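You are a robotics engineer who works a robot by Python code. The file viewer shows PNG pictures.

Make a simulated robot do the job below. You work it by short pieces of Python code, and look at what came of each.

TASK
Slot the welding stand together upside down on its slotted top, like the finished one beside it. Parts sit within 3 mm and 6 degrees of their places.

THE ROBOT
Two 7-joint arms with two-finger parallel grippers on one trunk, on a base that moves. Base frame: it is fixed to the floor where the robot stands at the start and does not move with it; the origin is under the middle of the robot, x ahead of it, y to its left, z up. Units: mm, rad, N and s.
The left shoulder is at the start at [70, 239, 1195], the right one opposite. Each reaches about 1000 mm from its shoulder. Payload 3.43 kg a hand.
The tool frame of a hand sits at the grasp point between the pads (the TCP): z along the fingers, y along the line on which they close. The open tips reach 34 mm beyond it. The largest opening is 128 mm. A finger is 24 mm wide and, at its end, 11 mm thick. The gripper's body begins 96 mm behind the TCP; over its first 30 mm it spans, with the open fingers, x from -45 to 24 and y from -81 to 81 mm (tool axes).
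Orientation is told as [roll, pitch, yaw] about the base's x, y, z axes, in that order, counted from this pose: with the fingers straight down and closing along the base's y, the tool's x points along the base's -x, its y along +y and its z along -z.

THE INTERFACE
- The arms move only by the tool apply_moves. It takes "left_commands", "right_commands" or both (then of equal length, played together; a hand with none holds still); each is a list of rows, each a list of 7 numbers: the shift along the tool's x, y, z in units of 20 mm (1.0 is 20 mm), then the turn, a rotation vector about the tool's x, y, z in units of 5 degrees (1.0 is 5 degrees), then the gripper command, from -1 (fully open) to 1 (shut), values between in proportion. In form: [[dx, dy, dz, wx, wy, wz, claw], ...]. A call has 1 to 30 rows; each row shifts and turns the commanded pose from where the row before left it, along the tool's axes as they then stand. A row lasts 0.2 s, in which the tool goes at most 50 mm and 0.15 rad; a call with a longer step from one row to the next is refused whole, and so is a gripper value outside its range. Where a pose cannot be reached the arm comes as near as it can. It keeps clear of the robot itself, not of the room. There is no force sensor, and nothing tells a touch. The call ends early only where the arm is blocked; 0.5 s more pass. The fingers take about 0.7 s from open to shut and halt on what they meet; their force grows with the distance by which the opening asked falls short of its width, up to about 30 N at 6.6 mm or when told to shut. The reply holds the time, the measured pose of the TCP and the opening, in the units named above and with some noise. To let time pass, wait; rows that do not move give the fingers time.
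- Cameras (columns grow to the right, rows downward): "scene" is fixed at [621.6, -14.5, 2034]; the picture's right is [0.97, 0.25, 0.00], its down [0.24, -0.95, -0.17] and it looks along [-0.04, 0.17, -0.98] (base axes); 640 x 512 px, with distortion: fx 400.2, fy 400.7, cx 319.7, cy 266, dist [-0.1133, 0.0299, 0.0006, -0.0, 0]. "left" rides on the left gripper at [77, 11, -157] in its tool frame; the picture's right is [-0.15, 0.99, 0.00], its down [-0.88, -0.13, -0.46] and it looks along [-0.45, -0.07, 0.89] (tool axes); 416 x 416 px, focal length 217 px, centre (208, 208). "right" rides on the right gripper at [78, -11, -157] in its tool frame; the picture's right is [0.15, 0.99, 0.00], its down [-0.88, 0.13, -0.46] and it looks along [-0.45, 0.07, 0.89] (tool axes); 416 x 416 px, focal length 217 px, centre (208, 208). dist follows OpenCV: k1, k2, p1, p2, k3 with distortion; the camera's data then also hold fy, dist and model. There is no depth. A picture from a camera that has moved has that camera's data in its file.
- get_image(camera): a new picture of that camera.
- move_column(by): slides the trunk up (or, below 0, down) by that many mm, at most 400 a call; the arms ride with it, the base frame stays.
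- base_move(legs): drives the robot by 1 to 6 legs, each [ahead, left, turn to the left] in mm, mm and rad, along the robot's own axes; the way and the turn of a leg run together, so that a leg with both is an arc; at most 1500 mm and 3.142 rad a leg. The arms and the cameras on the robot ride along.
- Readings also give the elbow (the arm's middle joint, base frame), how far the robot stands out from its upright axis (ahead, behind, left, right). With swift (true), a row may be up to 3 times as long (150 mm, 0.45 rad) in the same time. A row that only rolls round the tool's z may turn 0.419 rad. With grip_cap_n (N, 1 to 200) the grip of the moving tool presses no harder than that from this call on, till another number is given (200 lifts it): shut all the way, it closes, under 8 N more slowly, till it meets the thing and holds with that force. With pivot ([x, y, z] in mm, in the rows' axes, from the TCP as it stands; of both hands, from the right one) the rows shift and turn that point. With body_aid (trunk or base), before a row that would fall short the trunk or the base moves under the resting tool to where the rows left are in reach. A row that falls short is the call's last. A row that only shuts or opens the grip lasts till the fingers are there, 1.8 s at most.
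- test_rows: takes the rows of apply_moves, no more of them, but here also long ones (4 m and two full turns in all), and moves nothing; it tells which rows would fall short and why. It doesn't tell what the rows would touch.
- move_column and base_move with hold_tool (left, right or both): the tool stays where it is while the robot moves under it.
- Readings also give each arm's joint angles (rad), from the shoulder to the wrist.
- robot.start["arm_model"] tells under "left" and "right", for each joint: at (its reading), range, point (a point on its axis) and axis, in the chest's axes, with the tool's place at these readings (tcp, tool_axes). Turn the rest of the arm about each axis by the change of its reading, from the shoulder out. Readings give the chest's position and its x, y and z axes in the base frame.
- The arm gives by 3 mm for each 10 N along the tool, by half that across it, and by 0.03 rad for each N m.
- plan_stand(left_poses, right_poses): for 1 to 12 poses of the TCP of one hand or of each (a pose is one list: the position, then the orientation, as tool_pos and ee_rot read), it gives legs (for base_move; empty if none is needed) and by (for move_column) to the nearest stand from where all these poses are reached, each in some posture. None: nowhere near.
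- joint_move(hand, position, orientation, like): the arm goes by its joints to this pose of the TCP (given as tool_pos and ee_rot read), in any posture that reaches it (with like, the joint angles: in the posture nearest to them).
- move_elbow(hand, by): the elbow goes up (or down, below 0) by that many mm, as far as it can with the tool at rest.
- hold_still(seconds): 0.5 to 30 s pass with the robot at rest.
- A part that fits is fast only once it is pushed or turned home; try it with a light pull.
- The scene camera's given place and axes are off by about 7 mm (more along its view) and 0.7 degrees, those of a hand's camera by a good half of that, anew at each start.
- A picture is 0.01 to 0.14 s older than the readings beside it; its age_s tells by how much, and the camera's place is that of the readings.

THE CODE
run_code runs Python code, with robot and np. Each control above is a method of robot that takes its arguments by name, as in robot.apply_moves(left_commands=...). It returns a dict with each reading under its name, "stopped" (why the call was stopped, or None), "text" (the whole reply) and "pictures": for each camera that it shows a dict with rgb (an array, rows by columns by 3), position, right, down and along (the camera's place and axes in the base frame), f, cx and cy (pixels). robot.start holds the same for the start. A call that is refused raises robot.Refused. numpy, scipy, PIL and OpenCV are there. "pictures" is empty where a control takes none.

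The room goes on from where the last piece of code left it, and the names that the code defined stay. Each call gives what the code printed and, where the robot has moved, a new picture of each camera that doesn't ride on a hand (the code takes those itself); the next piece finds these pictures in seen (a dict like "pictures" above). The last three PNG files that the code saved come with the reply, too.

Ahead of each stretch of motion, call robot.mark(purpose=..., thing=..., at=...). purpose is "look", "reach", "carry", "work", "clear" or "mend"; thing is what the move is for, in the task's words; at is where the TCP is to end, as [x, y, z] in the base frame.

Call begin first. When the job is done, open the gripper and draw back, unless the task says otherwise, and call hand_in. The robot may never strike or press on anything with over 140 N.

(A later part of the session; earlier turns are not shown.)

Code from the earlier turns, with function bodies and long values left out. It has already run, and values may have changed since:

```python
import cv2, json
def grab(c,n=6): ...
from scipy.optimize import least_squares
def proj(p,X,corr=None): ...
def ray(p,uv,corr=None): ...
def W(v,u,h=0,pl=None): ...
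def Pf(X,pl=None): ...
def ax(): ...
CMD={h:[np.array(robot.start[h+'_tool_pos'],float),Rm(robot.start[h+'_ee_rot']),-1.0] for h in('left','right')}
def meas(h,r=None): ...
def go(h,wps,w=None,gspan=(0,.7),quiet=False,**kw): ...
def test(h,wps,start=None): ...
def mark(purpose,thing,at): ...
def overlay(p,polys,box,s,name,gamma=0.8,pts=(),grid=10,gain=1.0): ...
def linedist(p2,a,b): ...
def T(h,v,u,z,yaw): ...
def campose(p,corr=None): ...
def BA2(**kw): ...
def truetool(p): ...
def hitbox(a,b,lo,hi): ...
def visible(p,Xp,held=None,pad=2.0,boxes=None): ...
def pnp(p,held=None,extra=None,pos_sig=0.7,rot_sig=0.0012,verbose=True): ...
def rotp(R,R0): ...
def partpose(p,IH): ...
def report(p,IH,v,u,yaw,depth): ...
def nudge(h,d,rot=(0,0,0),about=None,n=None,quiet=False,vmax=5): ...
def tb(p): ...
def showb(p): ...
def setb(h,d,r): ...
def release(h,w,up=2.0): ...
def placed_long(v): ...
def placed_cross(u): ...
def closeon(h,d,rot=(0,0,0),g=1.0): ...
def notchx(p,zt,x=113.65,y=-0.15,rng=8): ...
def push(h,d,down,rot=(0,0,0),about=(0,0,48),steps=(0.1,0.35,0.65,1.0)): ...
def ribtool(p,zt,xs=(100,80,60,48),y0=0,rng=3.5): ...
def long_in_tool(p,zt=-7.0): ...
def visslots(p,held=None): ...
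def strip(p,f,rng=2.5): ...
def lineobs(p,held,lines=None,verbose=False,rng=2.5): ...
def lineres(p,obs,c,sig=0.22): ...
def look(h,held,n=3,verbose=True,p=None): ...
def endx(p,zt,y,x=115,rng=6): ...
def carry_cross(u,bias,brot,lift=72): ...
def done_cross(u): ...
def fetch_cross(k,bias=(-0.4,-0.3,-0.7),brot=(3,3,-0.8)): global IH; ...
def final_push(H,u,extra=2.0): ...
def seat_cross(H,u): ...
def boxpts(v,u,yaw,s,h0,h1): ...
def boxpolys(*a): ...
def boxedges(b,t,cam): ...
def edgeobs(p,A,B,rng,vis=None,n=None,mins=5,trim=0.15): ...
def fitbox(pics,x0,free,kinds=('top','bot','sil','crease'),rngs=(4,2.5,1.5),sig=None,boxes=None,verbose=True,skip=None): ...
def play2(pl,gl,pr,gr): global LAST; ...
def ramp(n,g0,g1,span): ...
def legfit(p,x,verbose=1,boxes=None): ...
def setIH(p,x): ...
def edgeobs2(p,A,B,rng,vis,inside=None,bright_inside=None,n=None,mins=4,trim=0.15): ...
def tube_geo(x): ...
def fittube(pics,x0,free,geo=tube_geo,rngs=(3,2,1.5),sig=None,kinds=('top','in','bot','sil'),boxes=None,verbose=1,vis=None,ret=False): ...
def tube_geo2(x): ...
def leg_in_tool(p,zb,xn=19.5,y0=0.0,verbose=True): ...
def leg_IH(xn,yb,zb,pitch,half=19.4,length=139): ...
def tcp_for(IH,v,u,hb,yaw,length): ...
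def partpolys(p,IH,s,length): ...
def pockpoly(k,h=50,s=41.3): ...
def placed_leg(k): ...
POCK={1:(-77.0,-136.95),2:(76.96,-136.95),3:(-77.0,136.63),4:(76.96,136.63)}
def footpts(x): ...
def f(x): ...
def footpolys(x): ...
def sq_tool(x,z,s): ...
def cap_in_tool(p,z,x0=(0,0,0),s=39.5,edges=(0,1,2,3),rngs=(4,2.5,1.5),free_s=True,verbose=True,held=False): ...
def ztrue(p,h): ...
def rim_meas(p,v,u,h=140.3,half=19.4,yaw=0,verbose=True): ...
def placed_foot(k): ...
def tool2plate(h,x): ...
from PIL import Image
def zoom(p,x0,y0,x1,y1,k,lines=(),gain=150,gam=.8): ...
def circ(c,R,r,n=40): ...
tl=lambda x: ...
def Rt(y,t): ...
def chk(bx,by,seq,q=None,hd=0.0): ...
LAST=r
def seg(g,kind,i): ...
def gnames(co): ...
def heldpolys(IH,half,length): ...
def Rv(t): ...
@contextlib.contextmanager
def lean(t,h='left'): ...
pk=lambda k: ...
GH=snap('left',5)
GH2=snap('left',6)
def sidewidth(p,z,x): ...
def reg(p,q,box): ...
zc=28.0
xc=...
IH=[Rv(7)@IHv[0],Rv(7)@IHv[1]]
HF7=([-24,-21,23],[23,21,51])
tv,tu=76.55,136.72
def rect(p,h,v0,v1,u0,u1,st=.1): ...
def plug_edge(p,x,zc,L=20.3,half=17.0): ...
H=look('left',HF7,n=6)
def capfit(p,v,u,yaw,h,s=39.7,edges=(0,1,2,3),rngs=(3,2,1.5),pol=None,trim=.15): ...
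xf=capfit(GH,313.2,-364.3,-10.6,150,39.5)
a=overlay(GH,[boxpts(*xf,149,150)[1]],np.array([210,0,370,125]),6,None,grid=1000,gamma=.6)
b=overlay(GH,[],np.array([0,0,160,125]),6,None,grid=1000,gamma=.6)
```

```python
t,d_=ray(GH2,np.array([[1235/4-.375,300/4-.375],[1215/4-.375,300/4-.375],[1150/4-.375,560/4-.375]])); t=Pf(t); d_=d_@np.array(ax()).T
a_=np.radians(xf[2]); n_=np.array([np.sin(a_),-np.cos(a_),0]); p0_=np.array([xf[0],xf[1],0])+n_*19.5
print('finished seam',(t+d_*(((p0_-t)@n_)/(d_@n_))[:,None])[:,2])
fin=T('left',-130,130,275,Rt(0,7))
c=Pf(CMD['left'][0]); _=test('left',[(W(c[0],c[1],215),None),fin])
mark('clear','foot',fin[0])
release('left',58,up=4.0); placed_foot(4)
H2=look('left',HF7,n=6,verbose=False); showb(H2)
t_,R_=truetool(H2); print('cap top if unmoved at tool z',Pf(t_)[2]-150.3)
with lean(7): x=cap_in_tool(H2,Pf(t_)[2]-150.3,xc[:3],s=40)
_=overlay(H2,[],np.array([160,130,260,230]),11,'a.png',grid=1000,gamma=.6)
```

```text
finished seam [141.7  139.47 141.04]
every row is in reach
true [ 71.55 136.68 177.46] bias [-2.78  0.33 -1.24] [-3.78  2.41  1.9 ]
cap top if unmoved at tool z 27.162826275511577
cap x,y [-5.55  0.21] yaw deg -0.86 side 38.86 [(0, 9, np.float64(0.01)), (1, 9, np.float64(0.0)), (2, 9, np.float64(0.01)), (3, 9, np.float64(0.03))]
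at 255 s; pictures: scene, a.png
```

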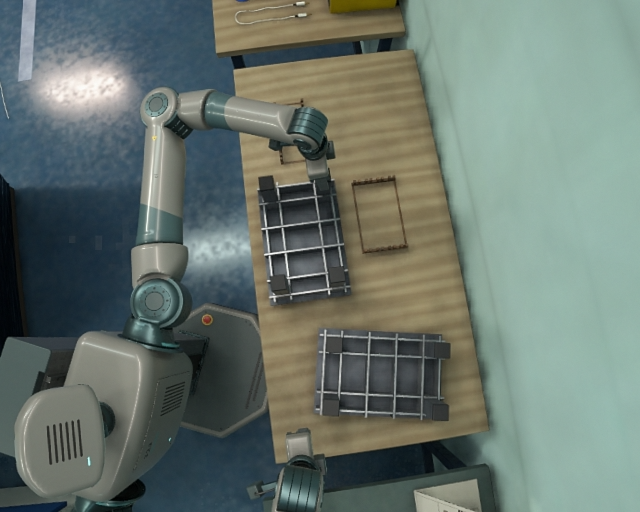

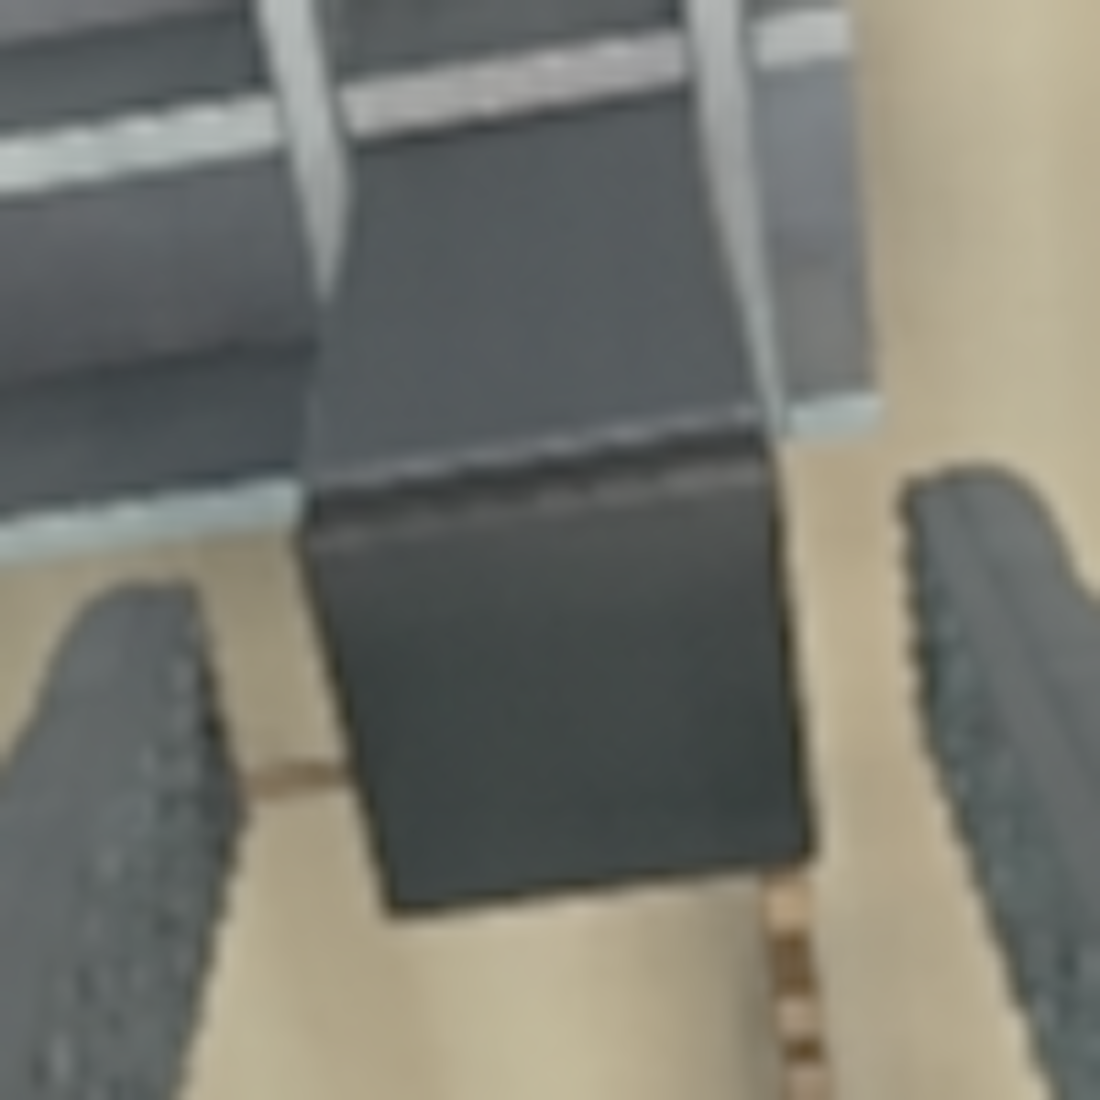

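```python
fin=T('left',-160,140,270,Rt(0,7))
c=Pf(CMD['left'][0]); wps=[(W(c[0],c[1],228),None),fin]; _=test('left',wps)
mark('clear','foot',fin[0])
go('left',wps,blend=25)
HZ=look('left',None,n=8); showb(HZ)
SZ=grab('scene',10)
caps=[boxpts(POCK[k][0],POCK[k][1],0,39,142,150)[1] for k in (1,2,3,4)]
_=overlay(HZ,caps,np.array([0,0,416,300]),4,'a.png',grid=1000,gamma=.7)
_=overlay(SZ,caps,np.array([240,160,500,440]),5,'b.png',grid=1000,gamma=.7)
```

```text
every row is in reach
left t=257.1 vuh=[-158.94  140.99  270.91] rp=[   3. -123.] yaw=-0.32 w=57.6 | meas-cmd [-0.44  0.69  0.61] rot(mrad) [-2.02  0.17 -2.25] stop=None
pnp slots [] rms 0.51 dc [-0.33  0.34 -0.33 -1.29 -0.62 -0.92]
lines [('u', -100.1, 9, -100.09), ('u', -53.88, 5, -53.87), ('u', 53.82, 2, 53.8), ('v', -113.75, 5, -113.86), ('v', -37.75, 3, -37.74), ('v', -160.15, 3, -160.08), ('v', 113.25, 1, 113.4), ('v', 160.02, 1, 159.9)]
true [-159.63  139.67  269.46] bias [-1.13 -0.63 -0.84] [-2.79 -1.8  -5.42]
at 257 s; pictures: scene, a.png, b.png
```

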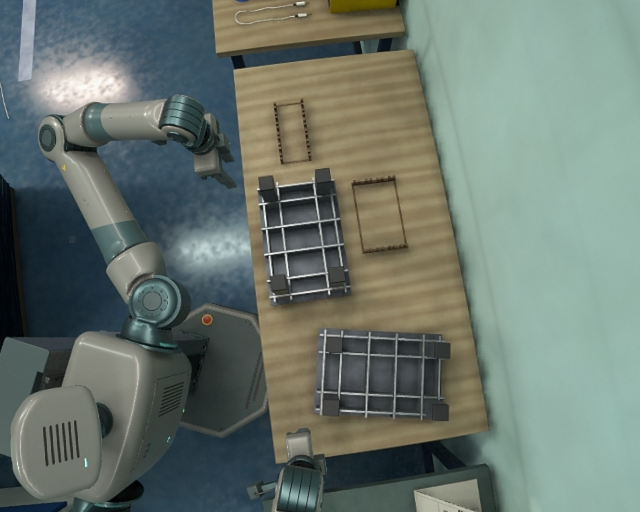

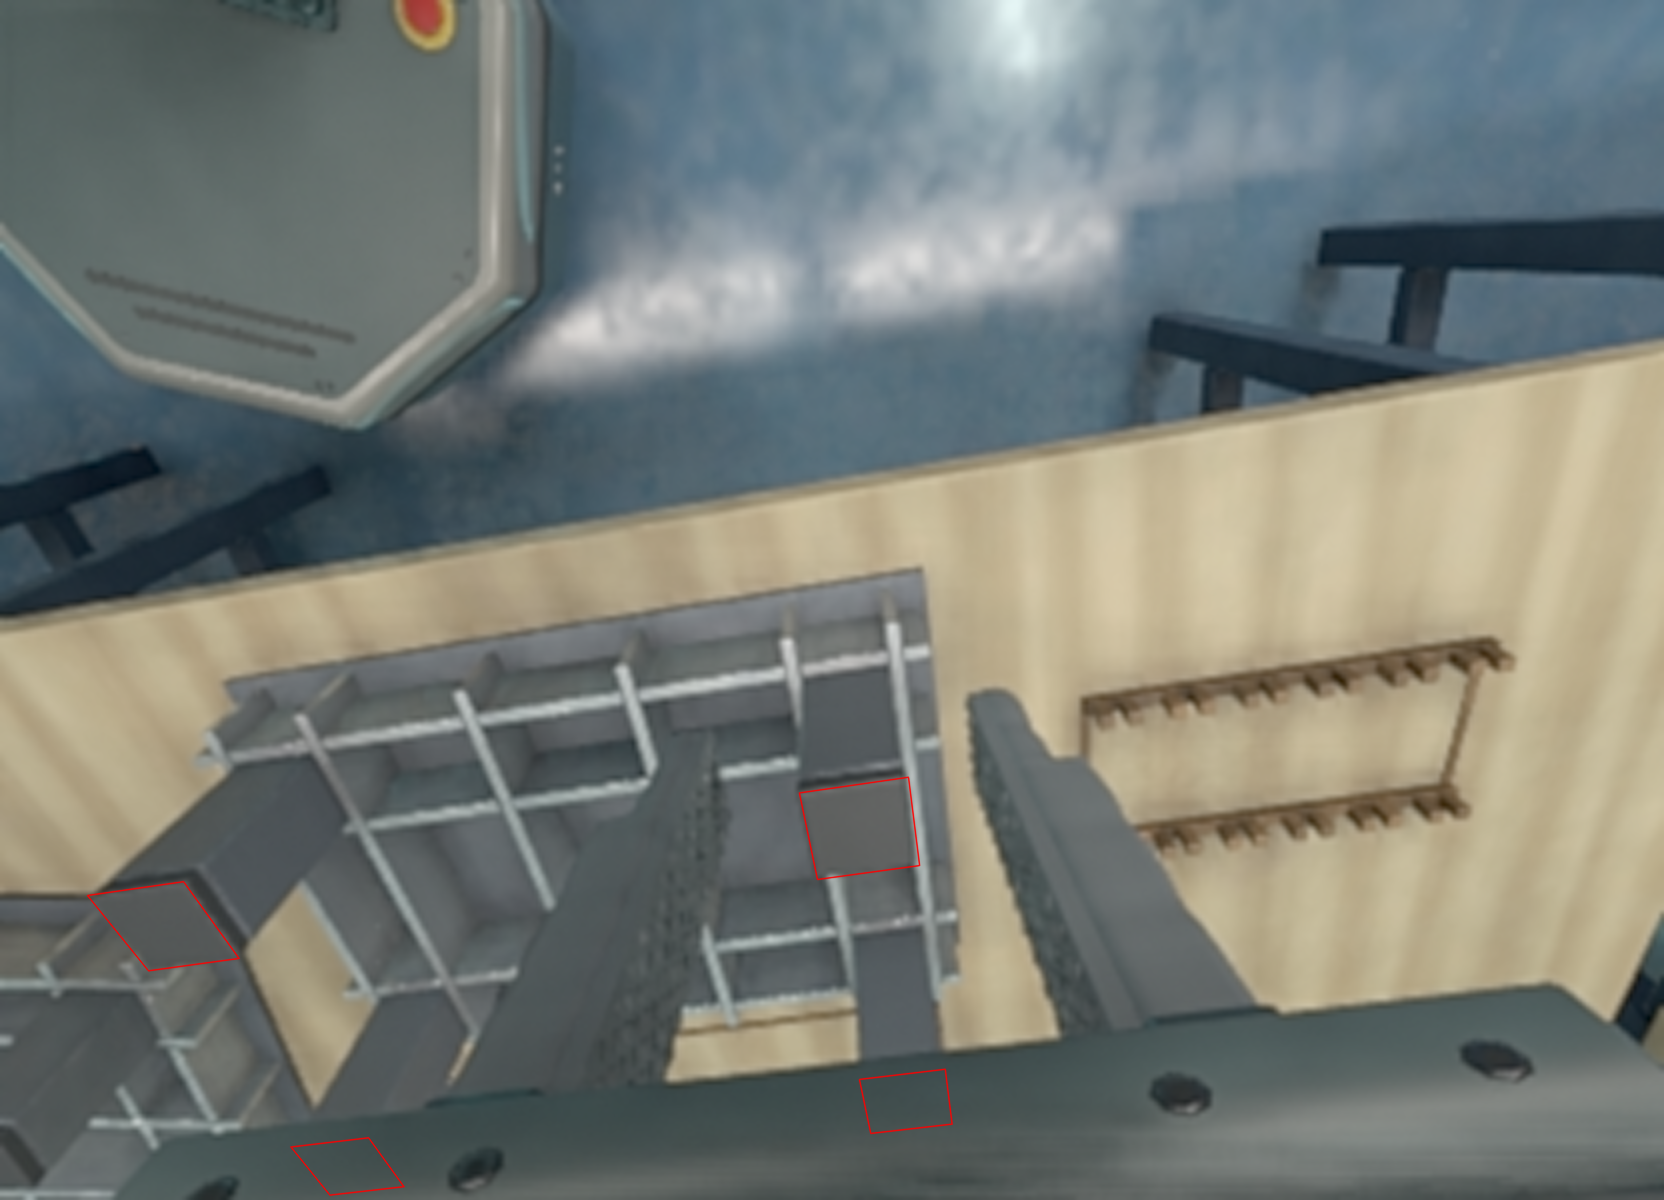

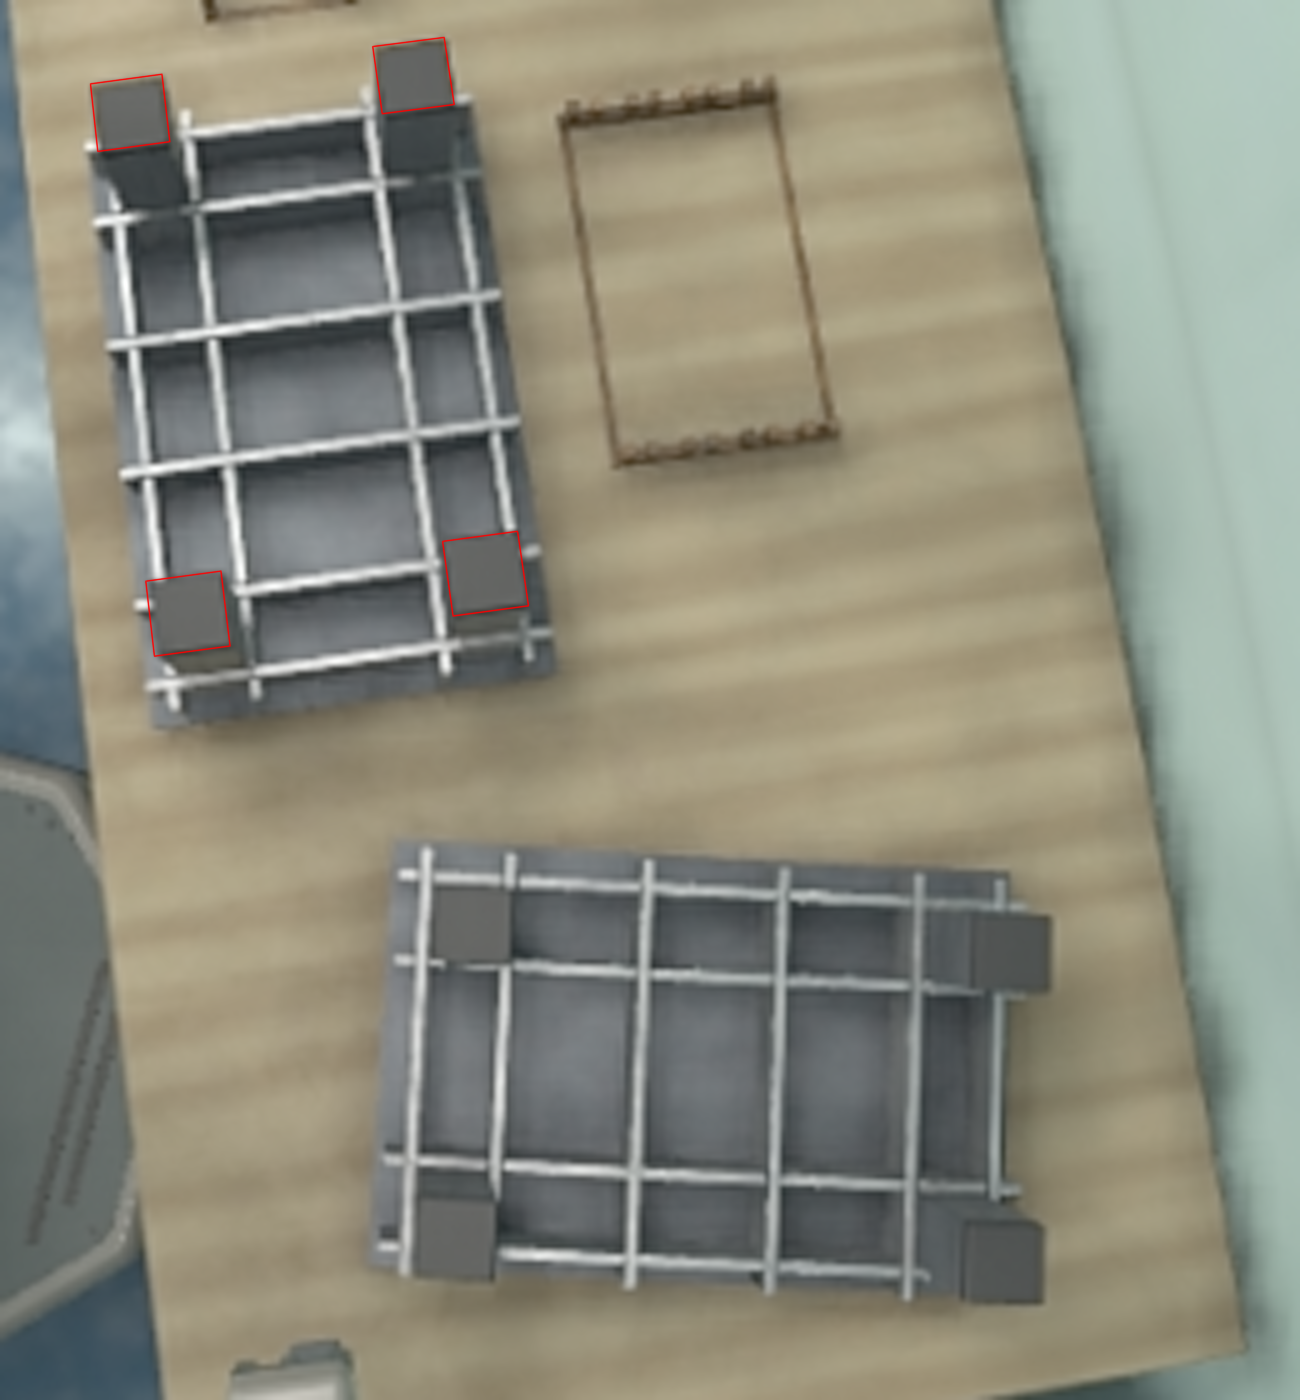

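```python
for k in (1,3): capfit(HZ,*POCK[k],0,150,39,rngs=(2.5,1.5))
for k in (1,2,3,4): print(k,fitbox([SZ],[*POCK[k],0,39,142,150],[0,1,2],kinds=('top',),verbose=0)[:3]-[*POCK[k],0])
a=robot.start['pictures']['scene']['rgb'].astype(float); b=SZ['rgb']; b=b*a[:,500:].mean((0,1))/b[:,500:].mean((0,1))
df=np.clip(np.abs(cv2.GaussianBlur(a-b,(0,0),.7)).mean(2)*5,0,255)
Image.fromarray(df.astype(np.uint8)).resize((1280,1024)).save('a.png')
print(LAST['left_width'],LAST['right_width'],Pf(meas('left')[0]),Pf(meas('right')[0]))
```

```text
h 150 [ -77.1  -135.77    0.9    39.42] [(0, 7, np.float64(0.13)), (1, 10, np.float64(-0.05)), (2, 11, np.float64(0.05)), (3, 9, np.float64(-0.05))]
h 150 [-77.64 135.61  -0.35  39.76] [(0, 11, np.float64(0.03)), (1, 9, np.float64(-0.02)), (2, 11, np.float64(0.02)), (3, 11, np.float64(-0.05))]
1 [0.06 0.93 1.05]
2 [-0.6   1.84 -2.11]
3 [ 0.53 -0.46 -0.63]
4 [ 1.21 -0.13  0.33]
57.6 58.0 [-158.94  140.99  270.91] [ -55.59 -526.66  254.41]
at 257 s; pictures: a.png
```

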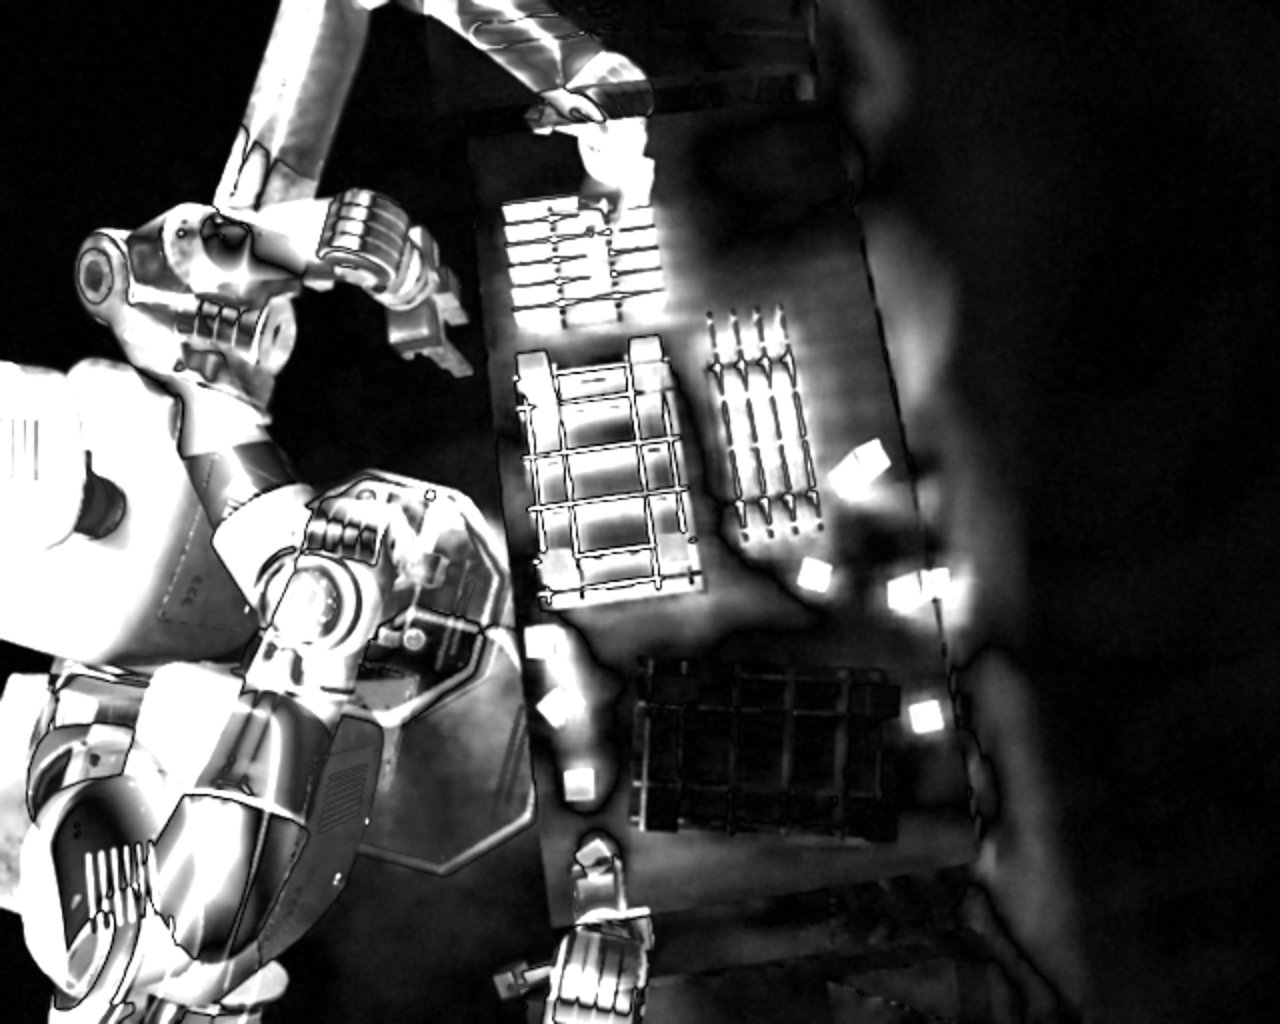

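Request:
hand_in()

```text
Handed in.
```

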